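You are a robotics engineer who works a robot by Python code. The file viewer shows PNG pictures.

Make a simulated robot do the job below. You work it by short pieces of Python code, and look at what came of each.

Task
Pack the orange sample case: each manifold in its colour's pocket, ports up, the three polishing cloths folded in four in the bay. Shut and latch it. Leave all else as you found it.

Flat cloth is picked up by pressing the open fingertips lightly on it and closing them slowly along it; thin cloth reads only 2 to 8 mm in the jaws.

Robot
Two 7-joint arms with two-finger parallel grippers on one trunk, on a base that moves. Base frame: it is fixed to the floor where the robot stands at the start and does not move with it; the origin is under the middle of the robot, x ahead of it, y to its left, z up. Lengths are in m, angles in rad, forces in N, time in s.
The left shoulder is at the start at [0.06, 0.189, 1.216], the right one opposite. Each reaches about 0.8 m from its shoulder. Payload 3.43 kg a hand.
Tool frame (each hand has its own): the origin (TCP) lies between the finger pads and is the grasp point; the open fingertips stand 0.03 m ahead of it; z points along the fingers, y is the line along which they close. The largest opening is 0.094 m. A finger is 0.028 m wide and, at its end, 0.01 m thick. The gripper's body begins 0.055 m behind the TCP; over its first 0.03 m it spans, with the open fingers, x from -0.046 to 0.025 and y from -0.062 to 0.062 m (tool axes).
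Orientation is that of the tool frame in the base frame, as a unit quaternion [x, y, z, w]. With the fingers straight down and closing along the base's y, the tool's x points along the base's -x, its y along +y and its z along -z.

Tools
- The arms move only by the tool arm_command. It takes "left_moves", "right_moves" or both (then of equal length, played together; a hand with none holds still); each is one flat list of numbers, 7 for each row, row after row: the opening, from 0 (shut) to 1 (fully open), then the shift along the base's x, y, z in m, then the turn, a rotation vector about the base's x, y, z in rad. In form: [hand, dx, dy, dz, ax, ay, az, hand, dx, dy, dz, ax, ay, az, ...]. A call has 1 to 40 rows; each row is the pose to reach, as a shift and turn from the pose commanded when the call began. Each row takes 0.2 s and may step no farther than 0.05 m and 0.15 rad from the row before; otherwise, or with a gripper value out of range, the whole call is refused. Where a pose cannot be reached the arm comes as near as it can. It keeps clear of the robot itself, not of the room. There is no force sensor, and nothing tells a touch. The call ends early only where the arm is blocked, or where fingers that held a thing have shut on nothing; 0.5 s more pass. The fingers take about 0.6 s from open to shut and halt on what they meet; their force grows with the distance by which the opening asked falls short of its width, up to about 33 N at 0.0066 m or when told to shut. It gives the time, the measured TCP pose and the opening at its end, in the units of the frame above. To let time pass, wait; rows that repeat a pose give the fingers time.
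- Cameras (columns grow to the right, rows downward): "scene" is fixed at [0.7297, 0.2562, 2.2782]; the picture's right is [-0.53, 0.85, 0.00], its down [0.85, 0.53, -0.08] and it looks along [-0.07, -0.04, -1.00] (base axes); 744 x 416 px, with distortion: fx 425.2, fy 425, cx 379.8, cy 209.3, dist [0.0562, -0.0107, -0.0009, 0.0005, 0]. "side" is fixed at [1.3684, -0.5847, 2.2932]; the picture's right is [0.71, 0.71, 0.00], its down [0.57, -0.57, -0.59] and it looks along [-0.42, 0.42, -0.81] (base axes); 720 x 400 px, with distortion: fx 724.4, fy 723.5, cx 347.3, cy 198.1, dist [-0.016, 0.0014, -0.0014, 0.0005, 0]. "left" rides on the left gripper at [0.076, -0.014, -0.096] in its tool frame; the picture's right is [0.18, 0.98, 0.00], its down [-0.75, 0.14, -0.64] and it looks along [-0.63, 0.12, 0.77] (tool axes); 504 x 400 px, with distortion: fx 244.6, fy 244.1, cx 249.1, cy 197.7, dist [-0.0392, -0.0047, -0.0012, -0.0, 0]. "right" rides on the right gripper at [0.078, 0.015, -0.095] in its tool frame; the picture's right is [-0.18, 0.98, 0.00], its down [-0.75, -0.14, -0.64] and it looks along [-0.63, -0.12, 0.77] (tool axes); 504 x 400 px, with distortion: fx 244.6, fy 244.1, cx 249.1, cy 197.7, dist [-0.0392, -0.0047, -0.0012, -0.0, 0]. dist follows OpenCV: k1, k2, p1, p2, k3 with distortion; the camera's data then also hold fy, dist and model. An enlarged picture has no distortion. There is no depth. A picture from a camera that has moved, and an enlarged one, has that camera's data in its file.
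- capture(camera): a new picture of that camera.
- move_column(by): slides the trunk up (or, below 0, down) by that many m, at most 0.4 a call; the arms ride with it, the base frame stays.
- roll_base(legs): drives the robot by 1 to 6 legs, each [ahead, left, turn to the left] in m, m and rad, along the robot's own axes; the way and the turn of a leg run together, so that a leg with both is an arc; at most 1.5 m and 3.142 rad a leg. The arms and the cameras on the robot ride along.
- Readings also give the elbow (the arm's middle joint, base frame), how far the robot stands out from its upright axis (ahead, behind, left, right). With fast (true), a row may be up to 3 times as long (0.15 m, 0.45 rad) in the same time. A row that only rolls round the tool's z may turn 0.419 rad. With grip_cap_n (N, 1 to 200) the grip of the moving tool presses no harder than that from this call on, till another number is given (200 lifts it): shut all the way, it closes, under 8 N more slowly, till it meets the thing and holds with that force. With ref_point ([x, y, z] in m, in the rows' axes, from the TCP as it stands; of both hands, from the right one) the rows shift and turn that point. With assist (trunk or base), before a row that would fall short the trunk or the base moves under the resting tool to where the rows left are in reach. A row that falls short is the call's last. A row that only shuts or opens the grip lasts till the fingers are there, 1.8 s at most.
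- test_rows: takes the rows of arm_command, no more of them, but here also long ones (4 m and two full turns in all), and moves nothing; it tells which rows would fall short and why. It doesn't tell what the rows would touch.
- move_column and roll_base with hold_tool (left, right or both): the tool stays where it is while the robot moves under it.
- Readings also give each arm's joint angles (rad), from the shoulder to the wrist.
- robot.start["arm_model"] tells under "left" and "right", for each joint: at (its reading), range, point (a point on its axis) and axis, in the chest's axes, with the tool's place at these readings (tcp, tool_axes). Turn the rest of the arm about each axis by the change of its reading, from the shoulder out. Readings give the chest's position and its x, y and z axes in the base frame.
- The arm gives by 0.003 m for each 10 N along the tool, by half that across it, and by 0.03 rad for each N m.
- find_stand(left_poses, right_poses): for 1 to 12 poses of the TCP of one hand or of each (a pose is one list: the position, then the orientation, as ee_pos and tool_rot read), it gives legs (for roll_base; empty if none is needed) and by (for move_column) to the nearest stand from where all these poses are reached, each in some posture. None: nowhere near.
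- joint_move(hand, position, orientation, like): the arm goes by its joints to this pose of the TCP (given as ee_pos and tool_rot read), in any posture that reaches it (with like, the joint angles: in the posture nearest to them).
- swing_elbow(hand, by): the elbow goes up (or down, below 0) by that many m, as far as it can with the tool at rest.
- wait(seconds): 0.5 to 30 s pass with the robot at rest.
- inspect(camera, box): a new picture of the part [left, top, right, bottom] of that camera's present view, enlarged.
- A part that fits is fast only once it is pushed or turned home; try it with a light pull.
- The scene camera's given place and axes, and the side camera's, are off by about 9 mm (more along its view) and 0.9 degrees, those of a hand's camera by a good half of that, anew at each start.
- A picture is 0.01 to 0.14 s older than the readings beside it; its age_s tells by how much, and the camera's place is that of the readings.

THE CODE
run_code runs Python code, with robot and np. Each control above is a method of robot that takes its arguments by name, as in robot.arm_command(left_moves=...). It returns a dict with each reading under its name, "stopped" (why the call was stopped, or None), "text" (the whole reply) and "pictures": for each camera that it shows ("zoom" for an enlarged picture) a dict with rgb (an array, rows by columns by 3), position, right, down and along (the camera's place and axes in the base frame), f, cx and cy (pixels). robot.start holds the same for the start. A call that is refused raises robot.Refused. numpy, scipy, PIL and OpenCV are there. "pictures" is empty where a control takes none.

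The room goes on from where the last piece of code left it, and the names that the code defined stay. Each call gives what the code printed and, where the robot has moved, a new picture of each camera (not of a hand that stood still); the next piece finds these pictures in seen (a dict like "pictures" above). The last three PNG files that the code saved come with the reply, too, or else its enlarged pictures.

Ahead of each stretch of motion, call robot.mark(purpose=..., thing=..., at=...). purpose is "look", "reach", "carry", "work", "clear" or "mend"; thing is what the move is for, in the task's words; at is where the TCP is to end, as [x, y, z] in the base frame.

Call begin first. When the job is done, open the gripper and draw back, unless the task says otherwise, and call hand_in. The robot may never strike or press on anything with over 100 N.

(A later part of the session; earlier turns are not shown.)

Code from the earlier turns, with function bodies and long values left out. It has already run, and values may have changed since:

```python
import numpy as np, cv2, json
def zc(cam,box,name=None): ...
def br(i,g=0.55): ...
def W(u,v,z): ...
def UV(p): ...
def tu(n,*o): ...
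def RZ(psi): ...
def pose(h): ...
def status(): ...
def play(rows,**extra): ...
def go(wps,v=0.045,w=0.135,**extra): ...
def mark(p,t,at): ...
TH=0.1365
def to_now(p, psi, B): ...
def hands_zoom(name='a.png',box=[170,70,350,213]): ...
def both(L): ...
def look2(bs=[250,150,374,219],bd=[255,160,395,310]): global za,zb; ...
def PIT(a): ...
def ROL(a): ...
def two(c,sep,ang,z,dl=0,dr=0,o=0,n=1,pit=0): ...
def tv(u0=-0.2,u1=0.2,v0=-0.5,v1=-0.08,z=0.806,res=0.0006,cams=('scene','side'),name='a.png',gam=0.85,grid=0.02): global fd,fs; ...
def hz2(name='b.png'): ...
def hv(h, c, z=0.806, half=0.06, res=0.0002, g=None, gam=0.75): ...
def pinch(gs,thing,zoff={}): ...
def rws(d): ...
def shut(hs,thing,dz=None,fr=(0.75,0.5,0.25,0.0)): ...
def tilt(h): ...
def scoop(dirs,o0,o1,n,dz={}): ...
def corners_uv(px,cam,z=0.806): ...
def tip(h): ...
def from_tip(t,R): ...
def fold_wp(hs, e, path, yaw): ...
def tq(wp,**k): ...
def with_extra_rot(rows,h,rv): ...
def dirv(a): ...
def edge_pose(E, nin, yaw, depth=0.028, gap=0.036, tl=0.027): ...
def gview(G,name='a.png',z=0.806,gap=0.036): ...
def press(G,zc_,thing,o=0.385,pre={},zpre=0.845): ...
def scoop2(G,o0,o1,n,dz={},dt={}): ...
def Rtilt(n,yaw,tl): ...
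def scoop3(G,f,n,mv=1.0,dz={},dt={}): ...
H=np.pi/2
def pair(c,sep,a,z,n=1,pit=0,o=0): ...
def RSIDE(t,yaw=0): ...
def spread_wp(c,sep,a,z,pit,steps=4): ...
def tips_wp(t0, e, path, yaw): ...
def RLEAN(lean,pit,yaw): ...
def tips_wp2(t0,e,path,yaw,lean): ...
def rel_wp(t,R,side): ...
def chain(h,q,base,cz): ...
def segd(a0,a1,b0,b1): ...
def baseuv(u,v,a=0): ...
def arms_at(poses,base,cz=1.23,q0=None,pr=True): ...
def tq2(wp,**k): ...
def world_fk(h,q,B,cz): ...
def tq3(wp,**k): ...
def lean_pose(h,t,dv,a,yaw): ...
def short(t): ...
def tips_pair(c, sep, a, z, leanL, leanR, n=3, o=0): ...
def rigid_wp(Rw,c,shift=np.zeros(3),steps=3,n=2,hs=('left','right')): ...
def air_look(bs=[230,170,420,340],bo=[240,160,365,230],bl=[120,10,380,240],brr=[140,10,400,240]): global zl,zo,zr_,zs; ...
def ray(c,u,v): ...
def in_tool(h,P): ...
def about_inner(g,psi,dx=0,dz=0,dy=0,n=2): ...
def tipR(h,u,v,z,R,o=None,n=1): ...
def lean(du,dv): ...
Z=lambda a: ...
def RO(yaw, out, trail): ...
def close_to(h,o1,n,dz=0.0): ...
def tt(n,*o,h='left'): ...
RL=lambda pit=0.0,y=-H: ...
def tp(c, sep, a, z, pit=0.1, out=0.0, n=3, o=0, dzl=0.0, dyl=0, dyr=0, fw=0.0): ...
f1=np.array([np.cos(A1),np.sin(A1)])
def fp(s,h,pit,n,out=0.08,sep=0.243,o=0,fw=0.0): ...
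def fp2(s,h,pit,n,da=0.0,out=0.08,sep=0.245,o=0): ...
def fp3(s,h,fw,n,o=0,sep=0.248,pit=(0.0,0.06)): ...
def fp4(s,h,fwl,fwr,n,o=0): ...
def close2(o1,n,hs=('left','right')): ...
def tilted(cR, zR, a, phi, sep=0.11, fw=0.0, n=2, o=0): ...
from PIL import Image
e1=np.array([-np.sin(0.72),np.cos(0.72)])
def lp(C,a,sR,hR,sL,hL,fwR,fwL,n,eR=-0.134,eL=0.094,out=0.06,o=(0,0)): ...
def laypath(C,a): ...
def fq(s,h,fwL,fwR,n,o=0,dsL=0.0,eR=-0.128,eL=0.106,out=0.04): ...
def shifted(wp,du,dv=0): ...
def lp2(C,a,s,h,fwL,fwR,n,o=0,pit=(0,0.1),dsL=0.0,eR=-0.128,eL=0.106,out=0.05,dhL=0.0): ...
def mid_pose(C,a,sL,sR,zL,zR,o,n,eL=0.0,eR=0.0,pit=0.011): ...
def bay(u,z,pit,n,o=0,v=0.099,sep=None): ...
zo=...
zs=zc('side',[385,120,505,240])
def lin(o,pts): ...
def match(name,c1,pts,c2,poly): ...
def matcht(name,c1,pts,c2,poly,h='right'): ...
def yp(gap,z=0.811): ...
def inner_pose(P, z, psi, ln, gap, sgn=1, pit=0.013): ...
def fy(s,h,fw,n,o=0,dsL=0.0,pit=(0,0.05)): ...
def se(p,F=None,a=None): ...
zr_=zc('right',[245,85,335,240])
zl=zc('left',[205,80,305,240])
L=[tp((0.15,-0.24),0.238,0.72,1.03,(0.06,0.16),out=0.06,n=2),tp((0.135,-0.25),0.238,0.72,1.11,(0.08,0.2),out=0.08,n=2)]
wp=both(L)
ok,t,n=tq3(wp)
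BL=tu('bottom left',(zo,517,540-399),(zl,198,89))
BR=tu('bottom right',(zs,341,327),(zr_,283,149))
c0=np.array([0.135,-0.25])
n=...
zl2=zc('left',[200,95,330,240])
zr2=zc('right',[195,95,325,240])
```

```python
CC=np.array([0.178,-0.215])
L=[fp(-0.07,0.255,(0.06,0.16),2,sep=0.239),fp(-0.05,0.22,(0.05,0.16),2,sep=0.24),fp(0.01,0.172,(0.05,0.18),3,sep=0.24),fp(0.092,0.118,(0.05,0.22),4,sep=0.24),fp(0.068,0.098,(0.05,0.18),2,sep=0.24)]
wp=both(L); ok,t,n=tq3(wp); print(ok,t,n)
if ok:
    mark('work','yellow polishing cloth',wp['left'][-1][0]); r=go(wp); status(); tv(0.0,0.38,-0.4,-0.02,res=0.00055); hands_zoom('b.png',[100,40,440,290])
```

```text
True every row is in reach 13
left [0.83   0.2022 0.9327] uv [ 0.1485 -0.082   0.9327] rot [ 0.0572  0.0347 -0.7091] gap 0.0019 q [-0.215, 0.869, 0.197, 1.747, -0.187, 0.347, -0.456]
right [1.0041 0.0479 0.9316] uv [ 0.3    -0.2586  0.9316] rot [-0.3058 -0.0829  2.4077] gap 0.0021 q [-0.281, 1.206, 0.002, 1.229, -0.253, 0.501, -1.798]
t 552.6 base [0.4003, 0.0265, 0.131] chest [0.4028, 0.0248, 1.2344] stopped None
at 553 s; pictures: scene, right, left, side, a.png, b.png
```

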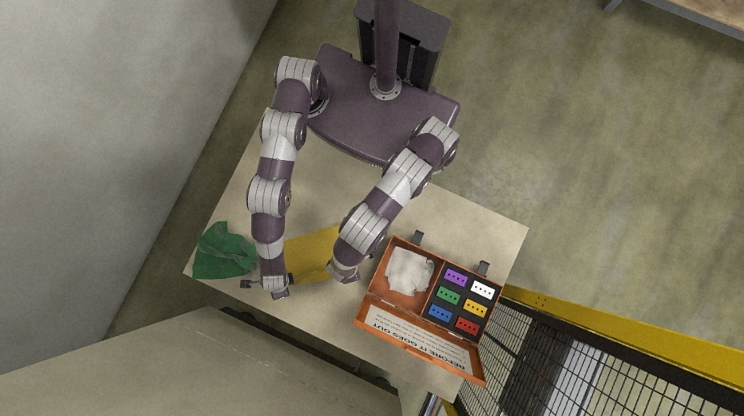

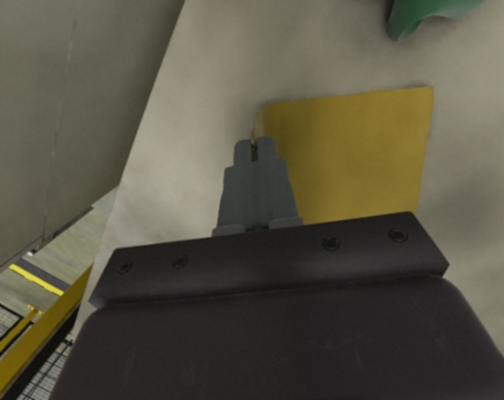

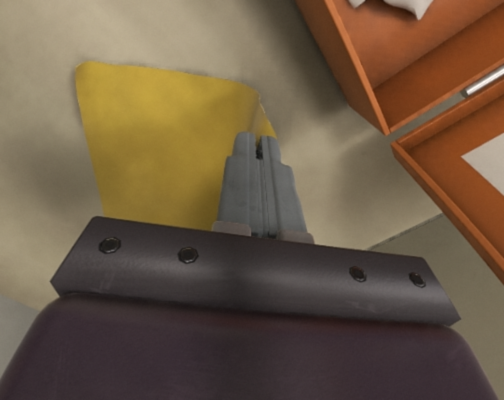

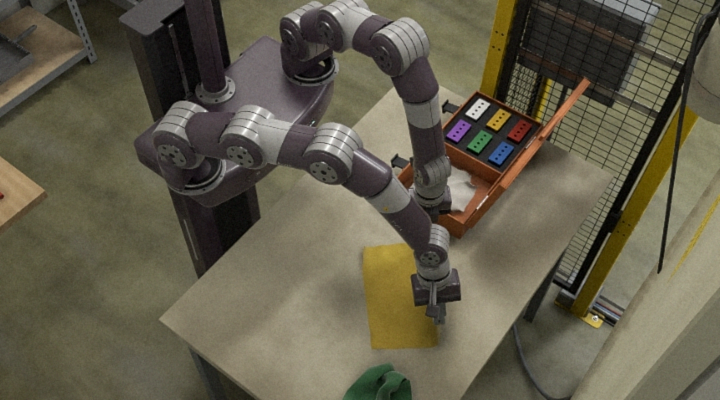

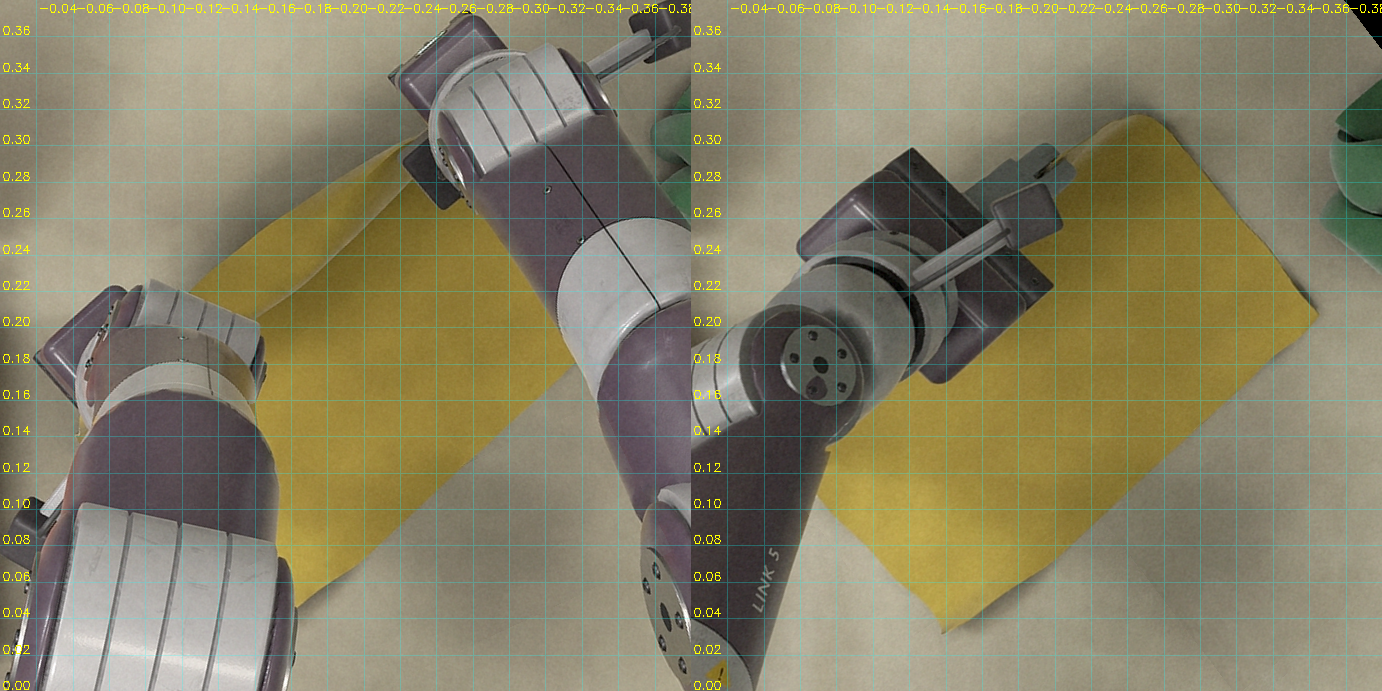

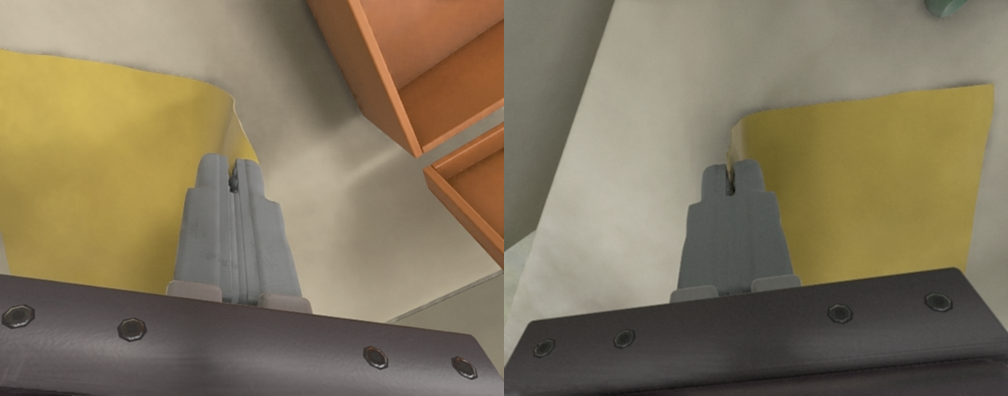

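```python
NM=np.array([0.119,-0.263]); AN=0.72
def fn(s,h,fwL,fwR,n,o=0,dsL=0.0): return lp2(NM,AN,s,h,fwL,fwR,n,o=o,pit=(0,0.0),eR=-0.119,eL=0.121,out=0.05,dsL=dsL)
L=[fn(0.10,0.072,0.08,0.18,2),fn(0.058,0.036,0.12,0.25,2),fn(0.039,0.016,0.15,0.3,2)]
Lr=[fn(0.026,0.016,0.1,0.2,3,0.3),fn(0.004,0.015,0.02,0.1,2,0.34),fn(-0.002,0.065,0,0.03,2,0.5)]
print(tq3(both(L+Lr)))
wp=both(L); ok,t,n=tq3(wp)
if ok:
    mark('work','yellow polishing cloth',wp['left'][-1][0]); r=go(wp); status(); tv(0.0,0.38,-0.4,-0.02,res=0.00055); hands_zoom('b.png',[100,40,440,290])
```

```text
(True, 'every row is in reach', 13)
left [0.7582 0.1233 0.8499] uv [ 0.0667 -0.1504  0.8499] rot [ 0.1554 -0.0082 -0.7157] gap 0.0019 q [-0.52, 0.735, 0.84, 1.442, -0.913, 0.195, 0.572]
right [ 0.9347 -0.0354  0.8482] uv [ 0.2199 -0.3316  0.8482] rot [-0.197  -0.3318  2.4002] gap 0.0021 q [-0.065, 0.862, 0.845, 1.044, 0.841, 0.182, -3.039]
t 554.5 base [0.4003, 0.0265, 0.131] chest [0.4026, 0.0246, 1.2344] stopped None
at 555 s; pictures: scene, right, left, side, a.png, b.png
```

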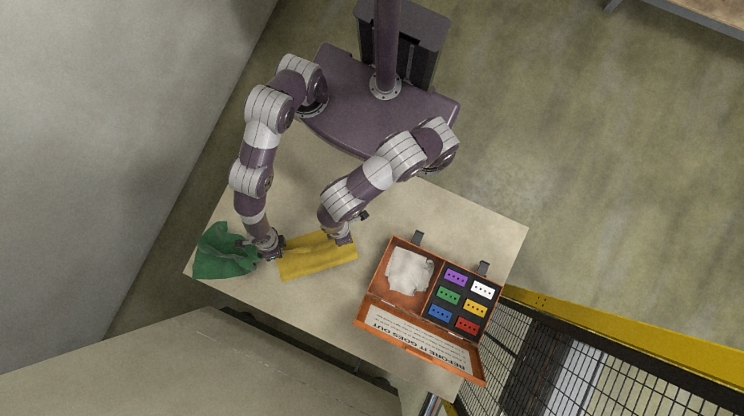

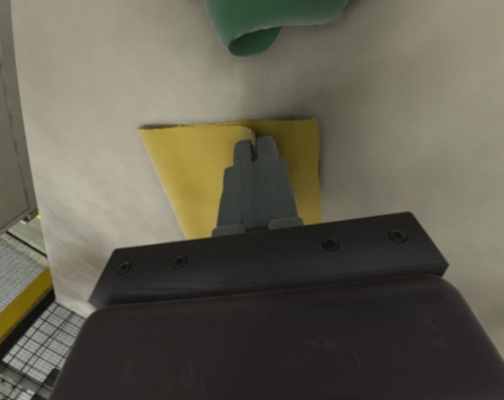

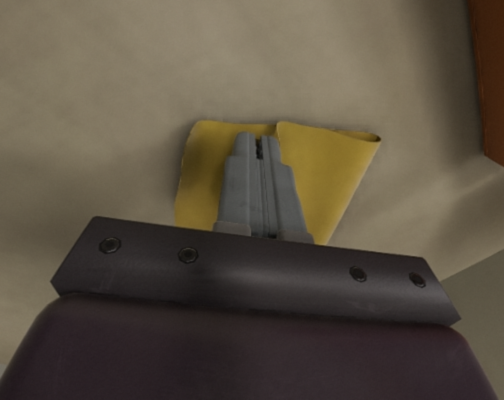

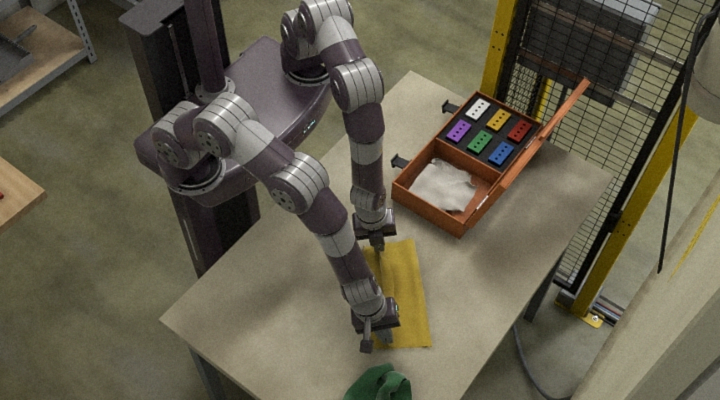

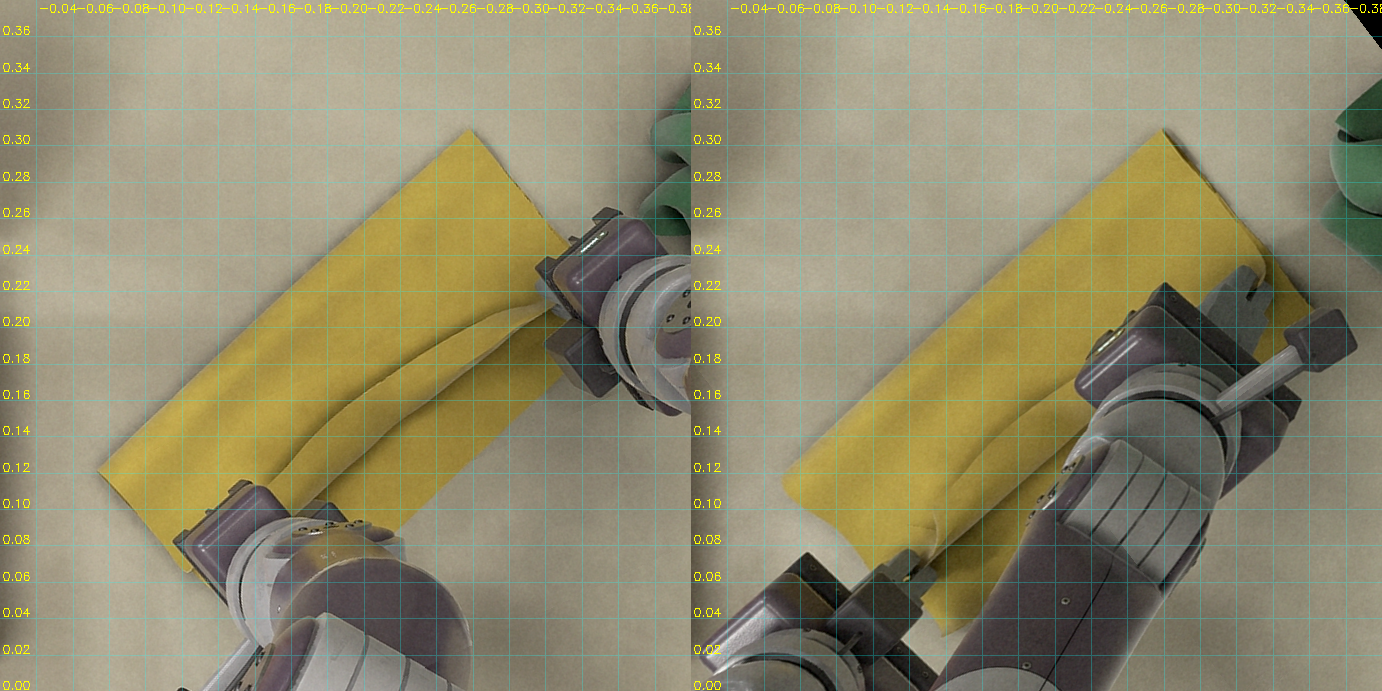

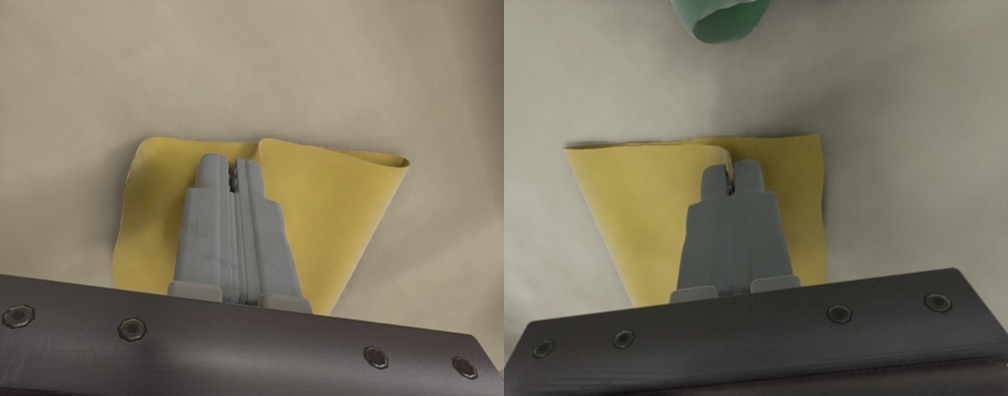

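```python
Lr=[fn(0.026,0.016,0.12,0.22,3,0.28),fn(0.008,0.014,0.05,0.12,2,0.3),fn(-0.008,0.014,0.02,0.06,2,0.3),fn(-0.012,0.07,0,0.03,2,0.5)]
wp=both(Lr); ok,t,n=tq3(wp); print(ok,t,n)
if ok:
    mark('clear','yellow polishing cloth',wp['left'][-1][0]); r=go(wp); status(); tv(0.0,0.38,-0.4,-0.02,res=0.00055); hands_zoom('b.png',[100,40,440,290])
```

```text
True every row is in reach 9
left [0.7271 0.0883 0.9034] uv [ 0.0311 -0.1808  0.9034] rot [ 0.0184  0.0449 -0.713 ] gap 0.0469 q [-0.571, 0.997, 0.021, 2.1, -0.216, 0.07, -0.065]
right [ 0.9055 -0.068   0.9033] uv [ 0.1866 -0.36    0.9033] rot [-0.07   -0.0233  2.4296] gap 0.0471 q [-0.075, 0.843, 0.497, 1.412, -0.049, 0.333, -2.173]
t 557.1 base [0.4002, 0.0265, 0.131] chest [0.4031, 0.0243, 1.2383] stopped None
at 557 s; pictures: scene, right, left, side, a.png, b.png
```

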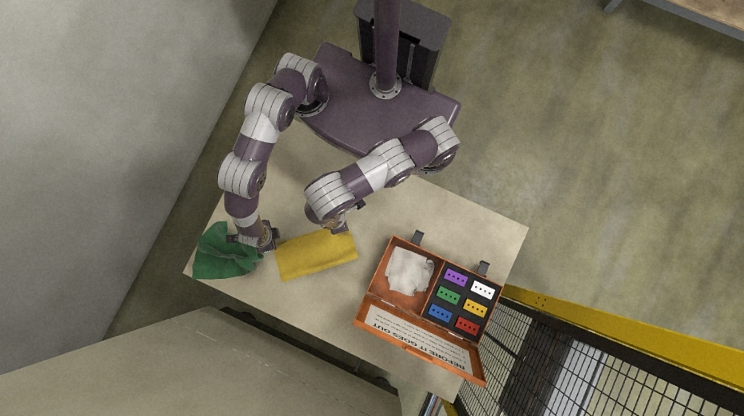

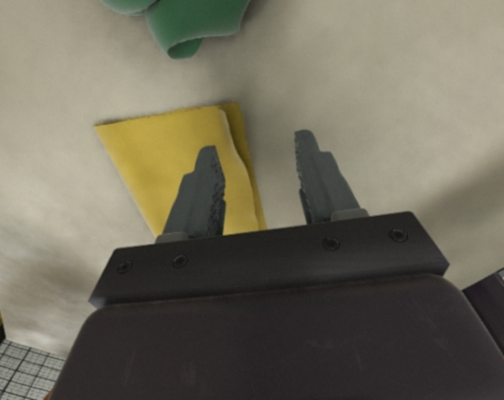

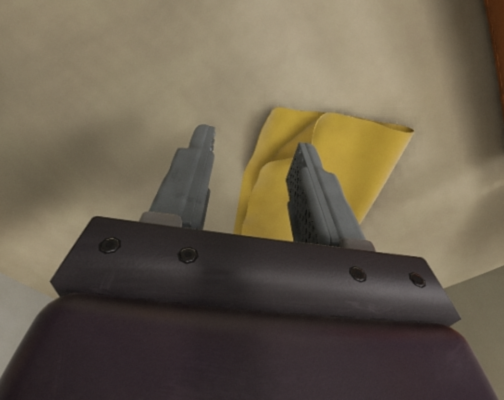

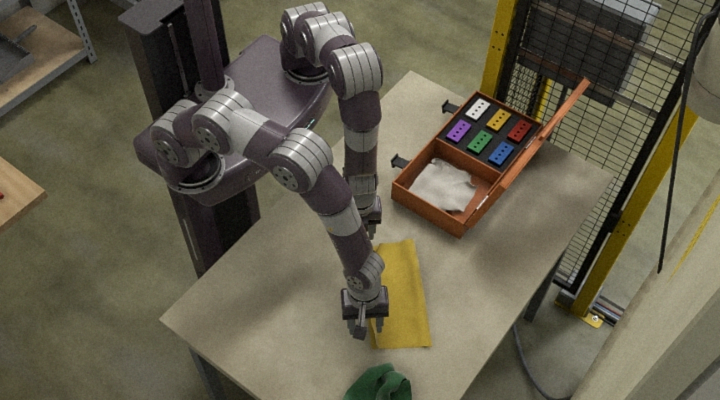

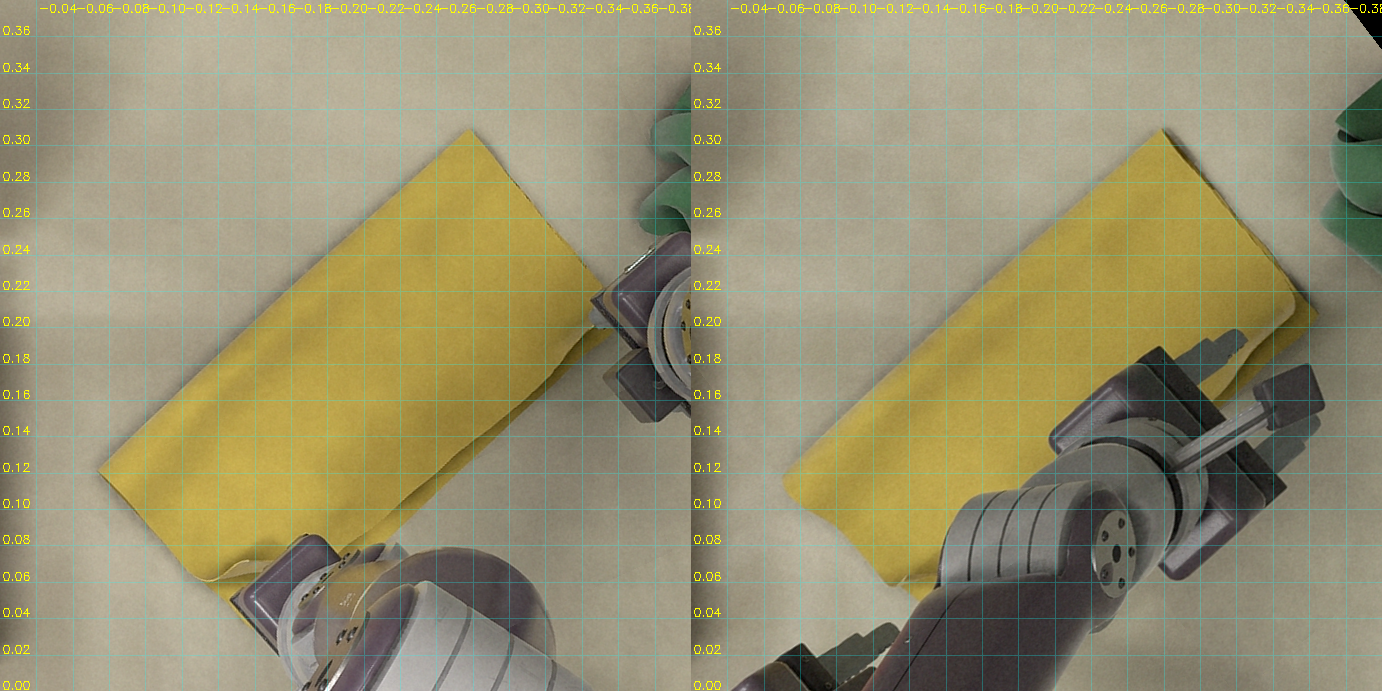

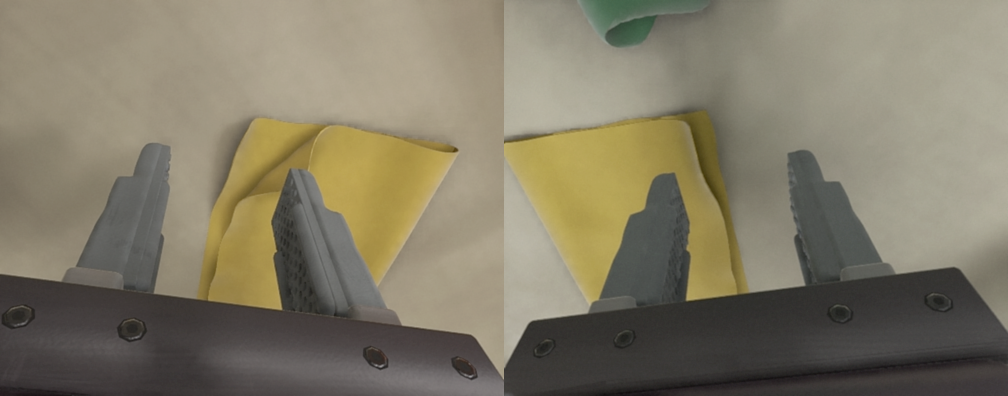

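```python
def mid2(C,a,sL,sR,zL,zR,o,n,eL=0.0,eR=0.0,pit=(0.015,0.007)):
    return mid_pose(C,a,sL,sR,zL,zR,o,n,eL,eR,pit[0])[0],mid_pose(C,a,sL,sR,zL,zR,o,n,eL,eR,pit[1])[1]
m1=mid2(NM,AN,0.116,-0.012,0.872,0.872,0.6,4,eL=0.003,eR=-0.001)
hl=(W(0.135,-0.155,0.90),RZ(TH+AN-H-0.8),0.56,5); hr=(W(0.15,-0.335,0.90),PIT(0.02)*RZ(TH+AN+H-0.8),0.56,5)
wp=both([(hl,hr),m1]); ok,t,n=tq3(wp); print(ok,t,n)
if ok:
    mark('reach','yellow polishing cloth',wp['left'][-1][0]); r=go(wp); status(); tv(0.0,0.38,-0.4,-0.02,res=0.00055)
    Image.fromarray(np.hstack([hv('left',(0.2,-0.19),half=0.07,res=0.00025,z=0.81),hv('right',(0.125,-0.26),half=0.07,res=0.00025)])).save('b.png')
```

```text
True every row is in reach 12
left [0.8986 0.1076 0.8723] uv [ 0.2036 -0.1851  0.8723] rot [ 0.0201 -0.0025 -2.2876] gap 0.0559 q [-0.377, 1.347, -0.155, 1.461, -0.021, 0.475, -2.028]
right [0.8172 0.0091 0.8727] uv [ 0.1096 -0.2716  0.8727] rot [-0.0021 -0.0021  0.8584] gap 0.0561 q [-0.325, 0.808, 0.623, 1.497, -0.012, 0.209, -0.386]
t 560.2 base [0.4003, 0.0265, 0.131] chest [0.4028, 0.0246, 1.2384] stopped None
at 560 s; pictures: scene, right, left, side, a.png, b.png
```

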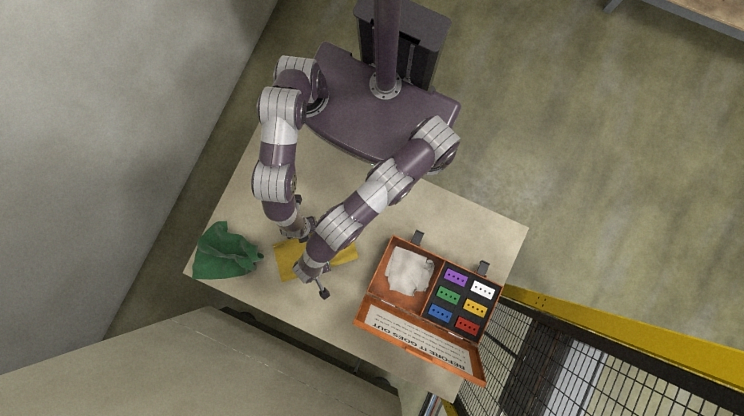

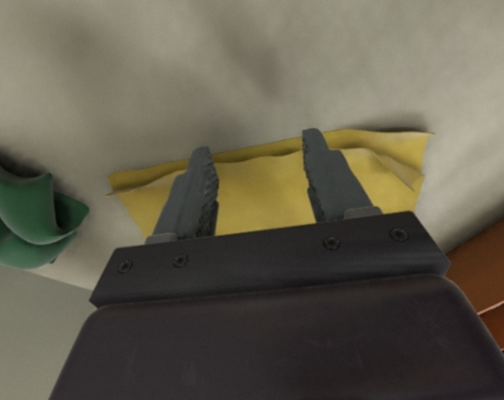

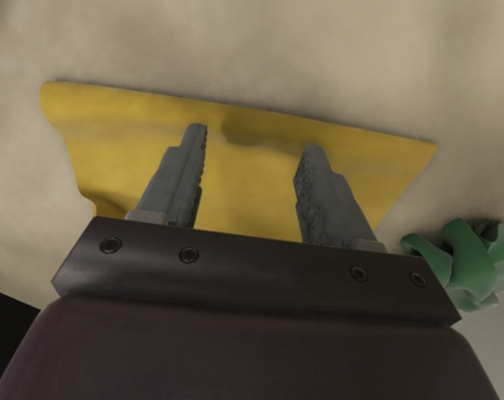

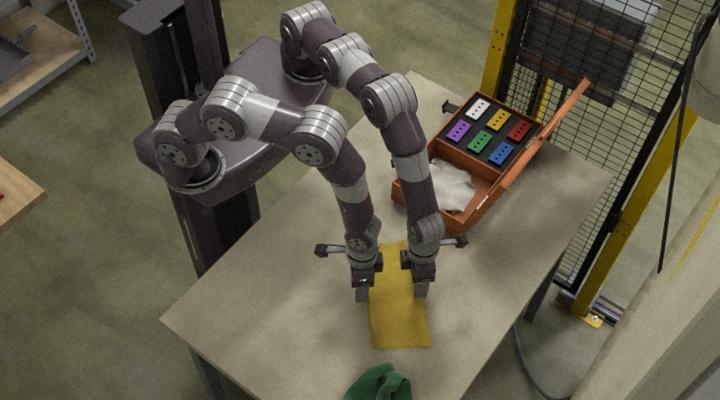

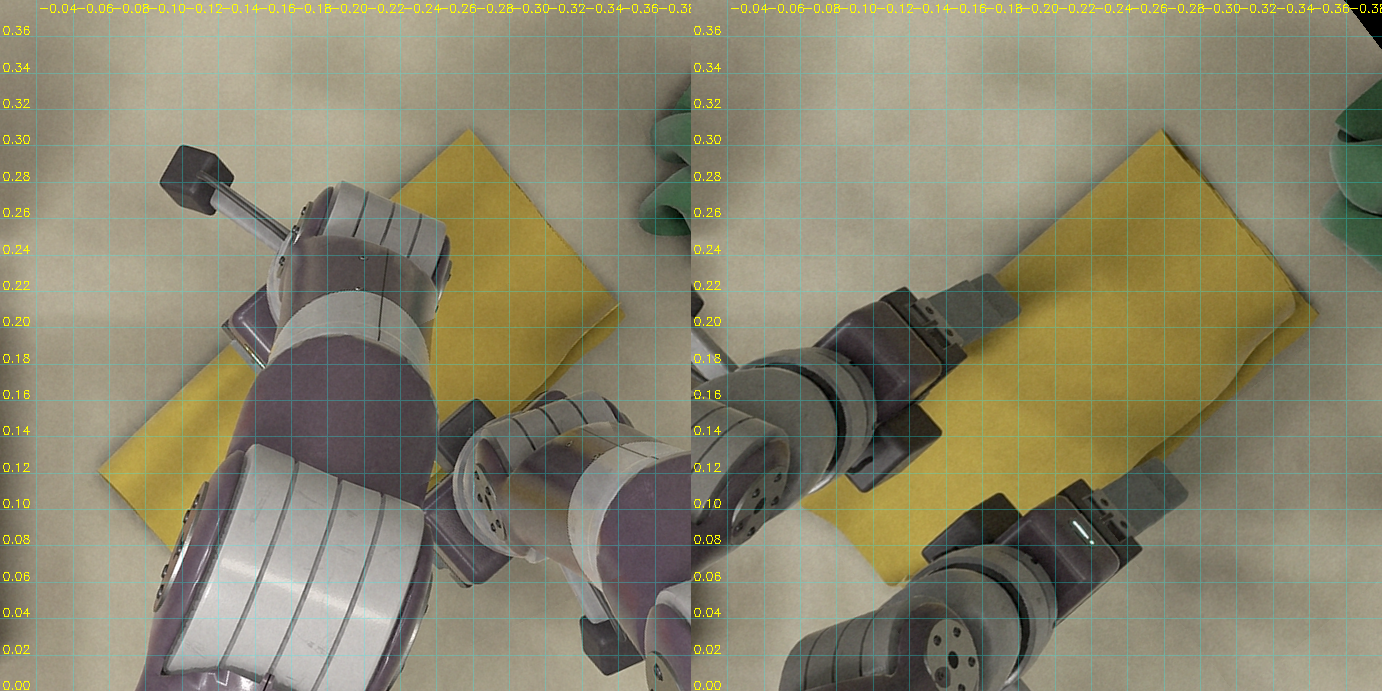

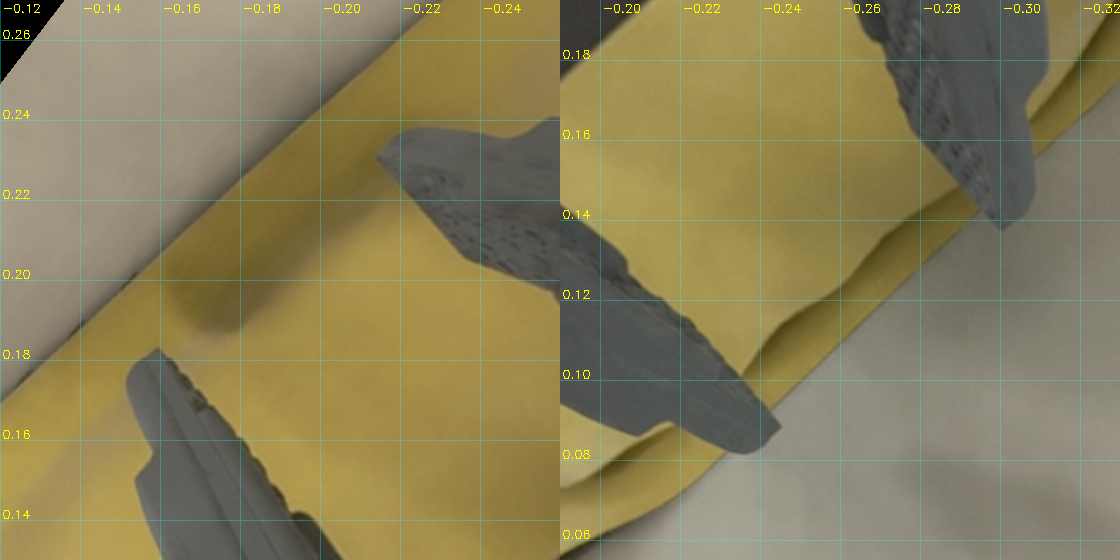

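```python
wp=both([mid2(NM,AN,0.119,-0.013,0.845,0.845,0.6,1,eL=0.003,eR=-0.001),mid2(NM,AN,0.119,-0.013,0.8338,0.8355,0.6,2,eL=0.003,eR=-0.001),
         mid2(NM,AN,0.119,0.001,0.8338,0.8352,0.6,2,eL=0.003,eR=-0.001),mid2(NM,AN,0.119,0.001,0.8338,0.8308,0.6,1,eL=0.003,eR=-0.001)]); ok,t,n=tq3(wp); print(ok,t,n)
mark('reach','yellow polishing cloth',wp['right'][-1][0]); r=go(wp); status(); print(tilt('left'),tilt('right')); hands_zoom('b.png',[150,60,370,235])
zs=zc('side',[350,270,450,360]); Image.fromarray(br(zs['rgb'],0.8)).save('a.png')
```

```text
True every row is in reach 6
left [0.9021 0.1112 0.836 ] uv [ 0.2076 -0.182   0.836 ] rot [ 0.0201 -0.0025 -2.2858] gap 0.0559 q [-0.368, 1.456, -0.147, 1.349, -0.019, 0.471, -2.037]
right [0.8273 0.0191 0.8343] uv [ 0.1209 -0.263   0.8343] rot [ 0.     -0.0083  0.8584] gap 0.0561 q [-0.335, 0.962, 0.6, 1.363, -0.002, 0.208, -0.387]
t 561.6 base [0.4003, 0.0265, 0.131] chest [0.4012, 0.0246, 1.2384] stopped None
[0.0159 0.0027] [0.0077 0.0023]
at 562 s; pictures: scene, right, left, side, b.png, a.png
```

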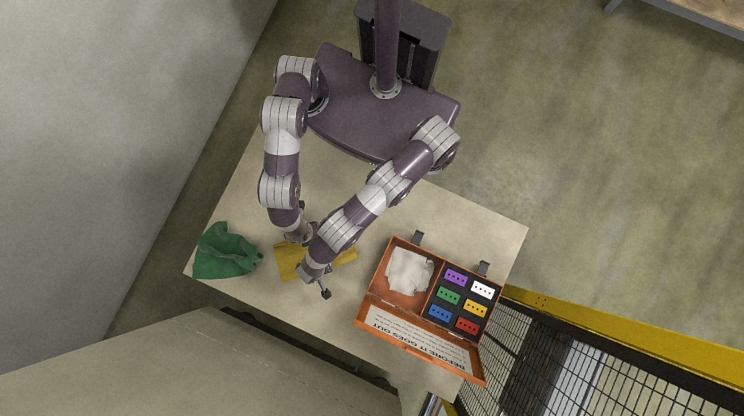

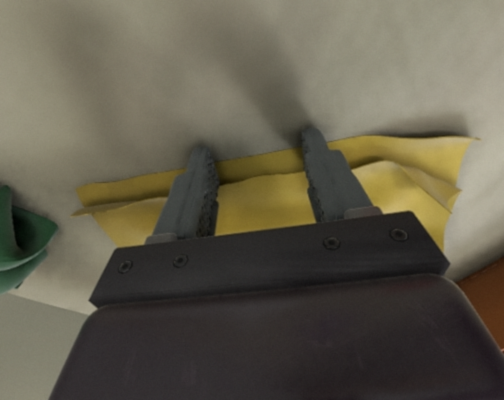

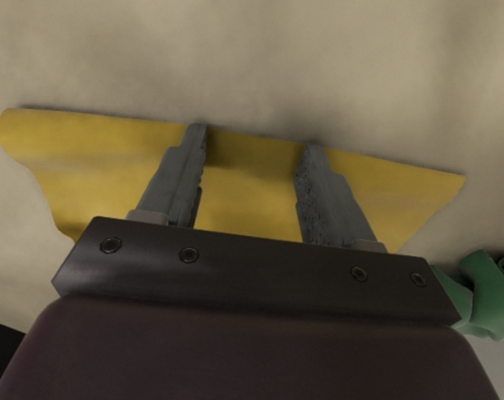

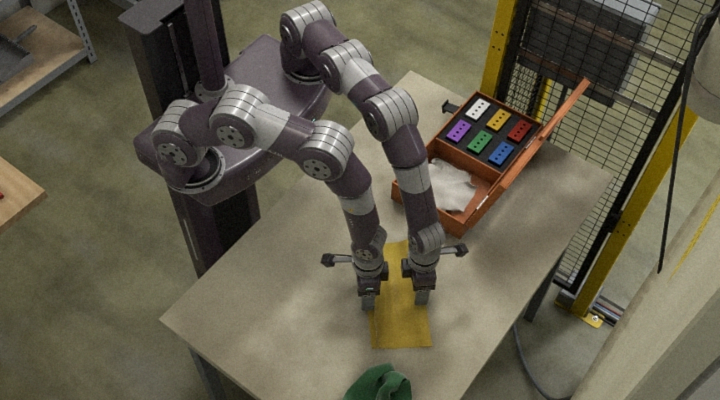

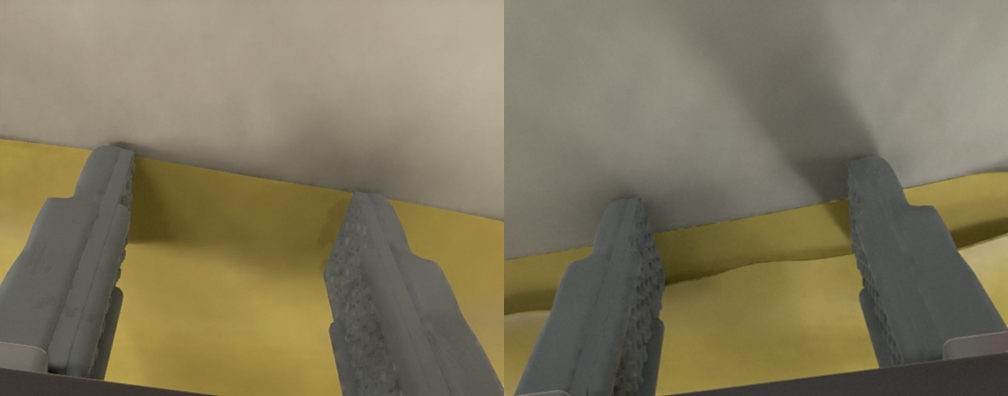

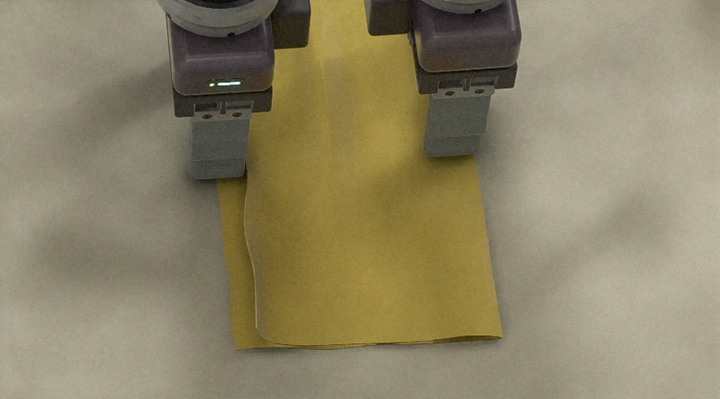

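```python
mark('work','yellow polishing cloth',pose('right')[0])
rows={h:np.array([[0.6+(0.38-0.6)*k/3,0,0,dz,0,0,0] for k in range(1,4)]) for h,dz in (('left',-0.0005),('right',0.0003))}
r=play(rows); print(r['left_finger_gap'],r['right_finger_gap'],r['left_ee_pos'][2],r['right_ee_pos'][2],r['stopped']); hands_zoom('b.png',[150,60,370,235])
tv(0.0,0.38,-0.4,-0.02,res=0.00055)
```

```text
0.0358 0.0336 0.836 0.834 None
at 564 s; pictures: scene, right, left, side, b.png, a.png
```

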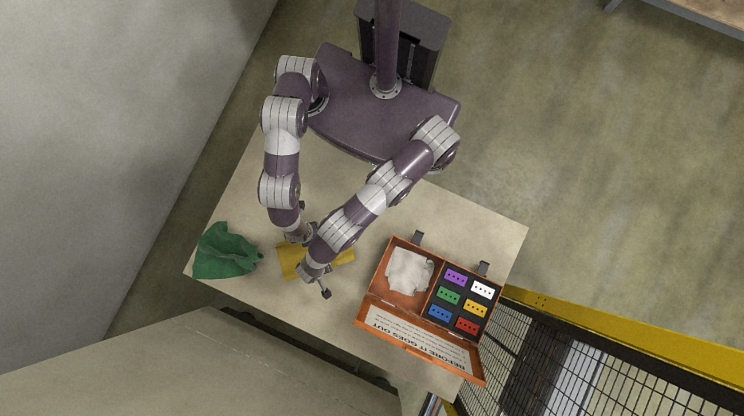

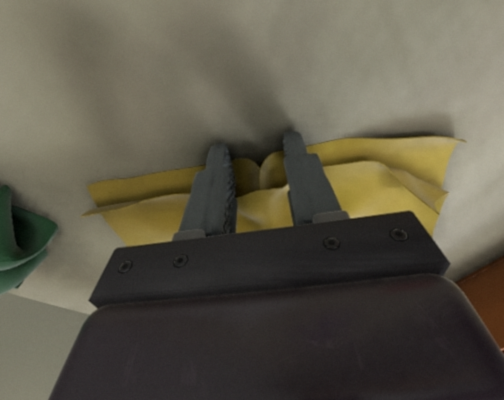

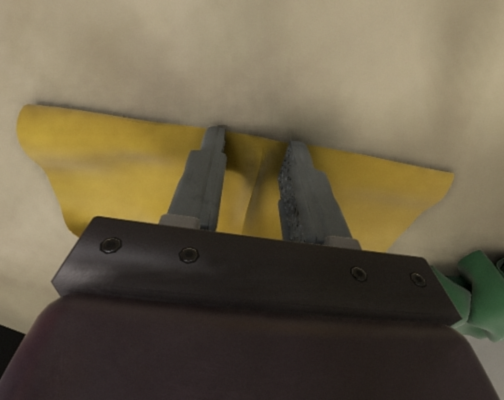

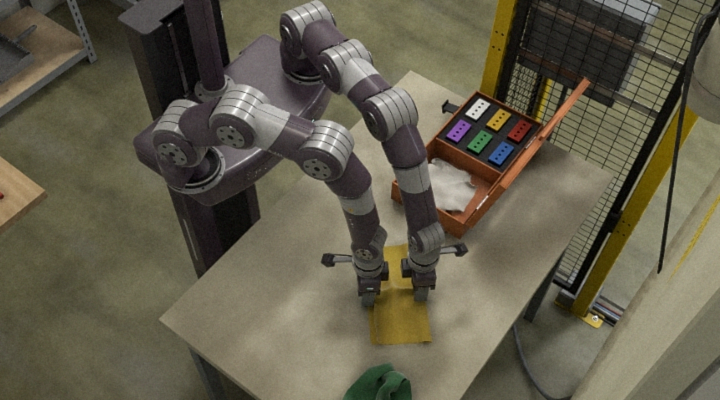

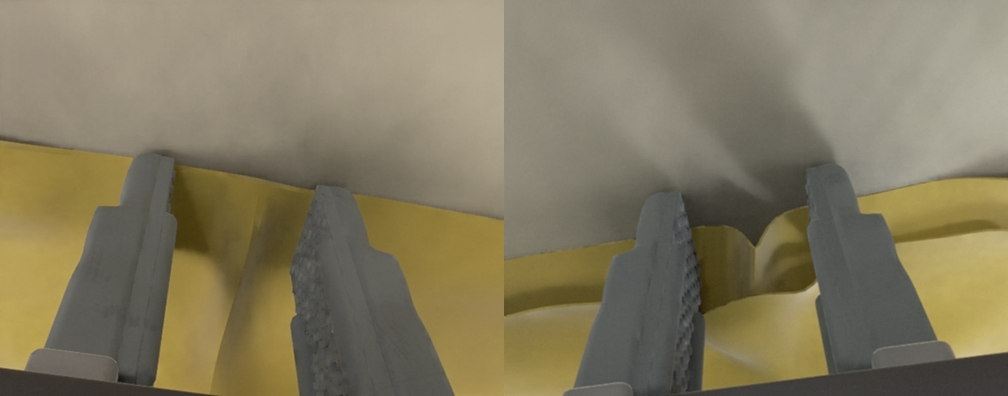

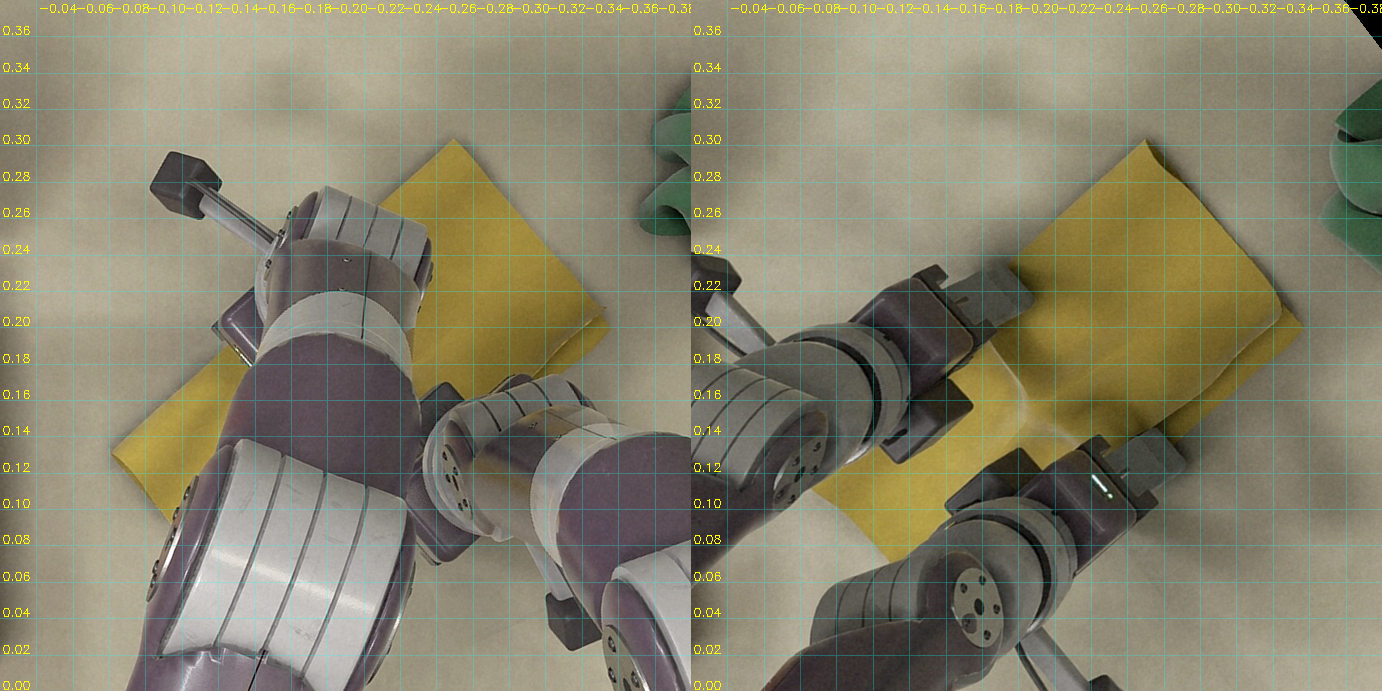

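```python
rows={h:np.array([[0.38+(0.15-0.38)*k/3,0,0,dz*k/3,0,0,0] for k in range(1,4)]) for h,dz in (('left',0.0005),('right',0.0008))}
r=play(rows); print(r['left_finger_gap'],r['right_finger_gap'],r['left_ee_pos'][2],r['right_ee_pos'][2],r['stopped']); hands_zoom('b.png',[170,70,350,213])
tv(0.0,0.38,-0.4,-0.02,res=0.00055)
```

```text
0.0129 0.0123 0.836 0.8341 None
at 565 s; pictures: scene, right, left, side, b.png, a.png
```

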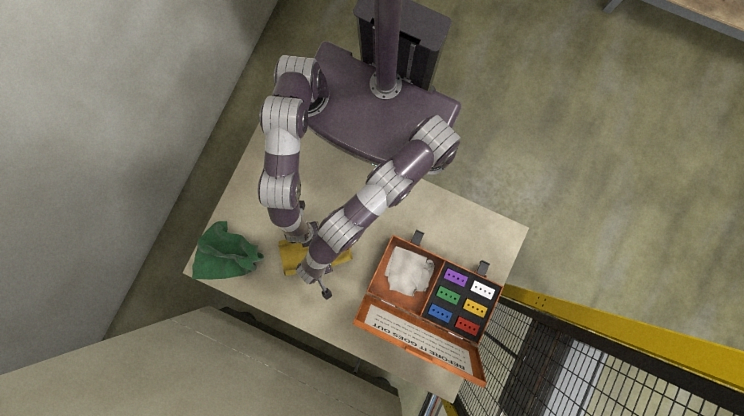

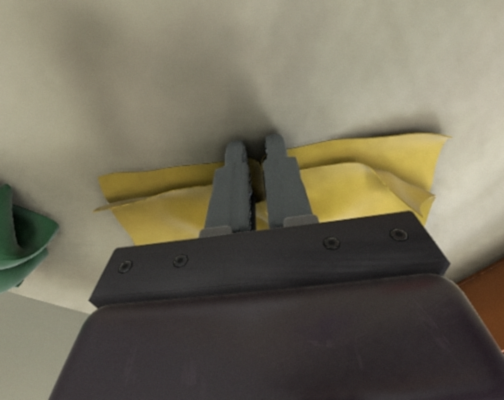

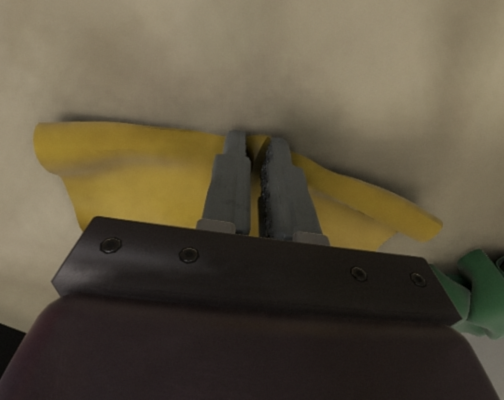

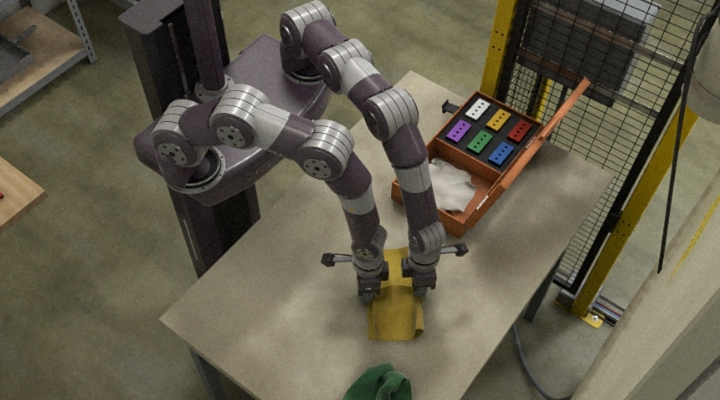

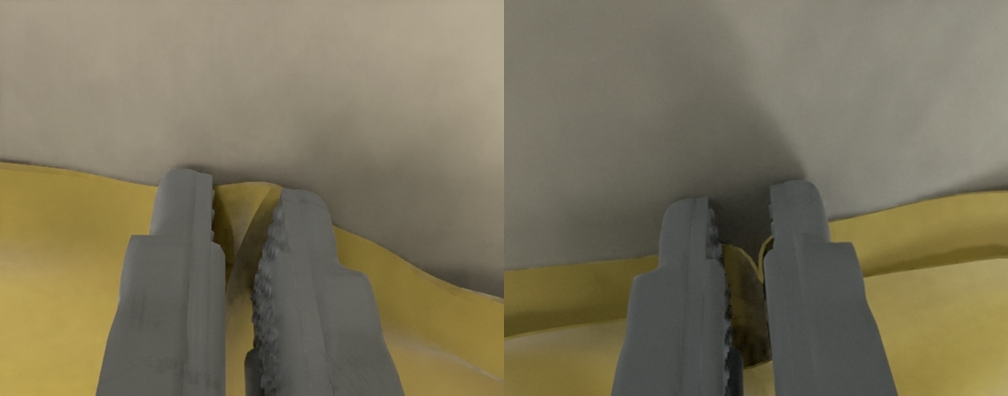

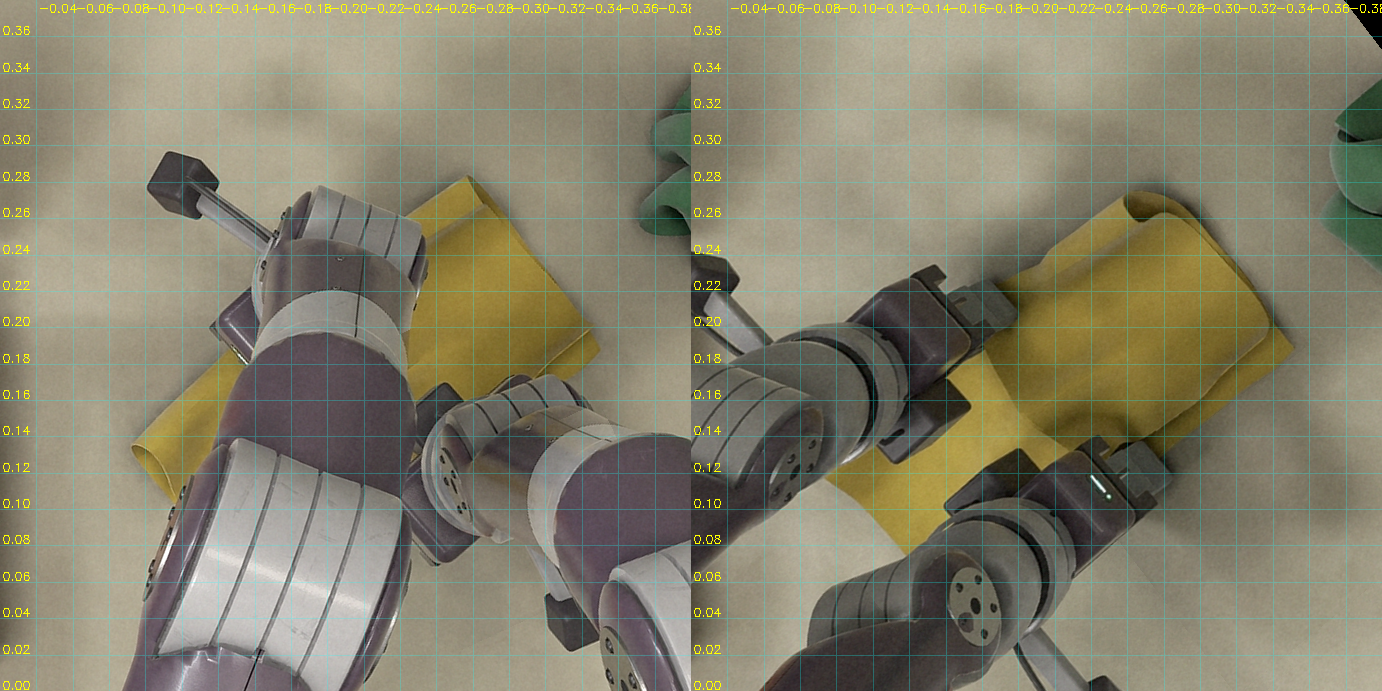

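```python
rows={h:np.array([[0.08,0,0,0.0005,0,0,0],[0.0,0,0,0.0012,0,0,0],[0.0,0,0,0.002,0,0,0],[0.0,0,0,0.003,0,0,0]]) for h in ('left','right')}
r=play(rows); print(r['left_finger_gap'],r['right_finger_gap'],r['left_ee_pos'][2],r['right_ee_pos'][2],r['stopped'])
if min(r['left_finger_gap'],r['right_finger_gap'])>0.0012:
    wp=both([mid2(NM,AN,0.119,0.0,0.87,0.87,0,2,eL=0.003,eR=-0.001),mid2(NM,AN,0.11,-0.011,1.0,1.0,0,4,eL=0.002,eR=0.0,pit=(0.05,0.05))]); ok,t,n=tq3(wp); print(ok,t,n)
    mark('carry','yellow polishing cloth',wp['left'][-1][0]); r=go(wp); status()
hands_zoom('b.png',[130,20,390,230])
zs=zc('side',[330,230,460,330]); Image.fromarray(br(zs['rgb'],0.8)).save('a.png')
```

```text
0.0019 0.0018 0.8363 0.835 None
True every row is in reach 6
left [0.8953 0.1024 1.0007] uv [ 0.1996 -0.1898  1.0007] rot [ 0.0503 -0.0151 -2.2917] gap 0.0019 q [-0.393, 1.011, -0.159, 1.646, -0.028, 0.606, -2.012]
right [0.8177 0.0109 1.0012] uv [ 0.1103 -0.2699  1.0012] rot [-0.0144 -0.0474  0.8582] gap 0.0018 q [-0.335, 0.436, 0.56, 1.724, -0.045, 0.374, -0.346]
t 568.7 base [0.4002, 0.0265, 0.131] chest [0.4012, 0.0245, 1.2383] stopped None
at 569 s; pictures: scene, right, left, side, b.png, a.png
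```

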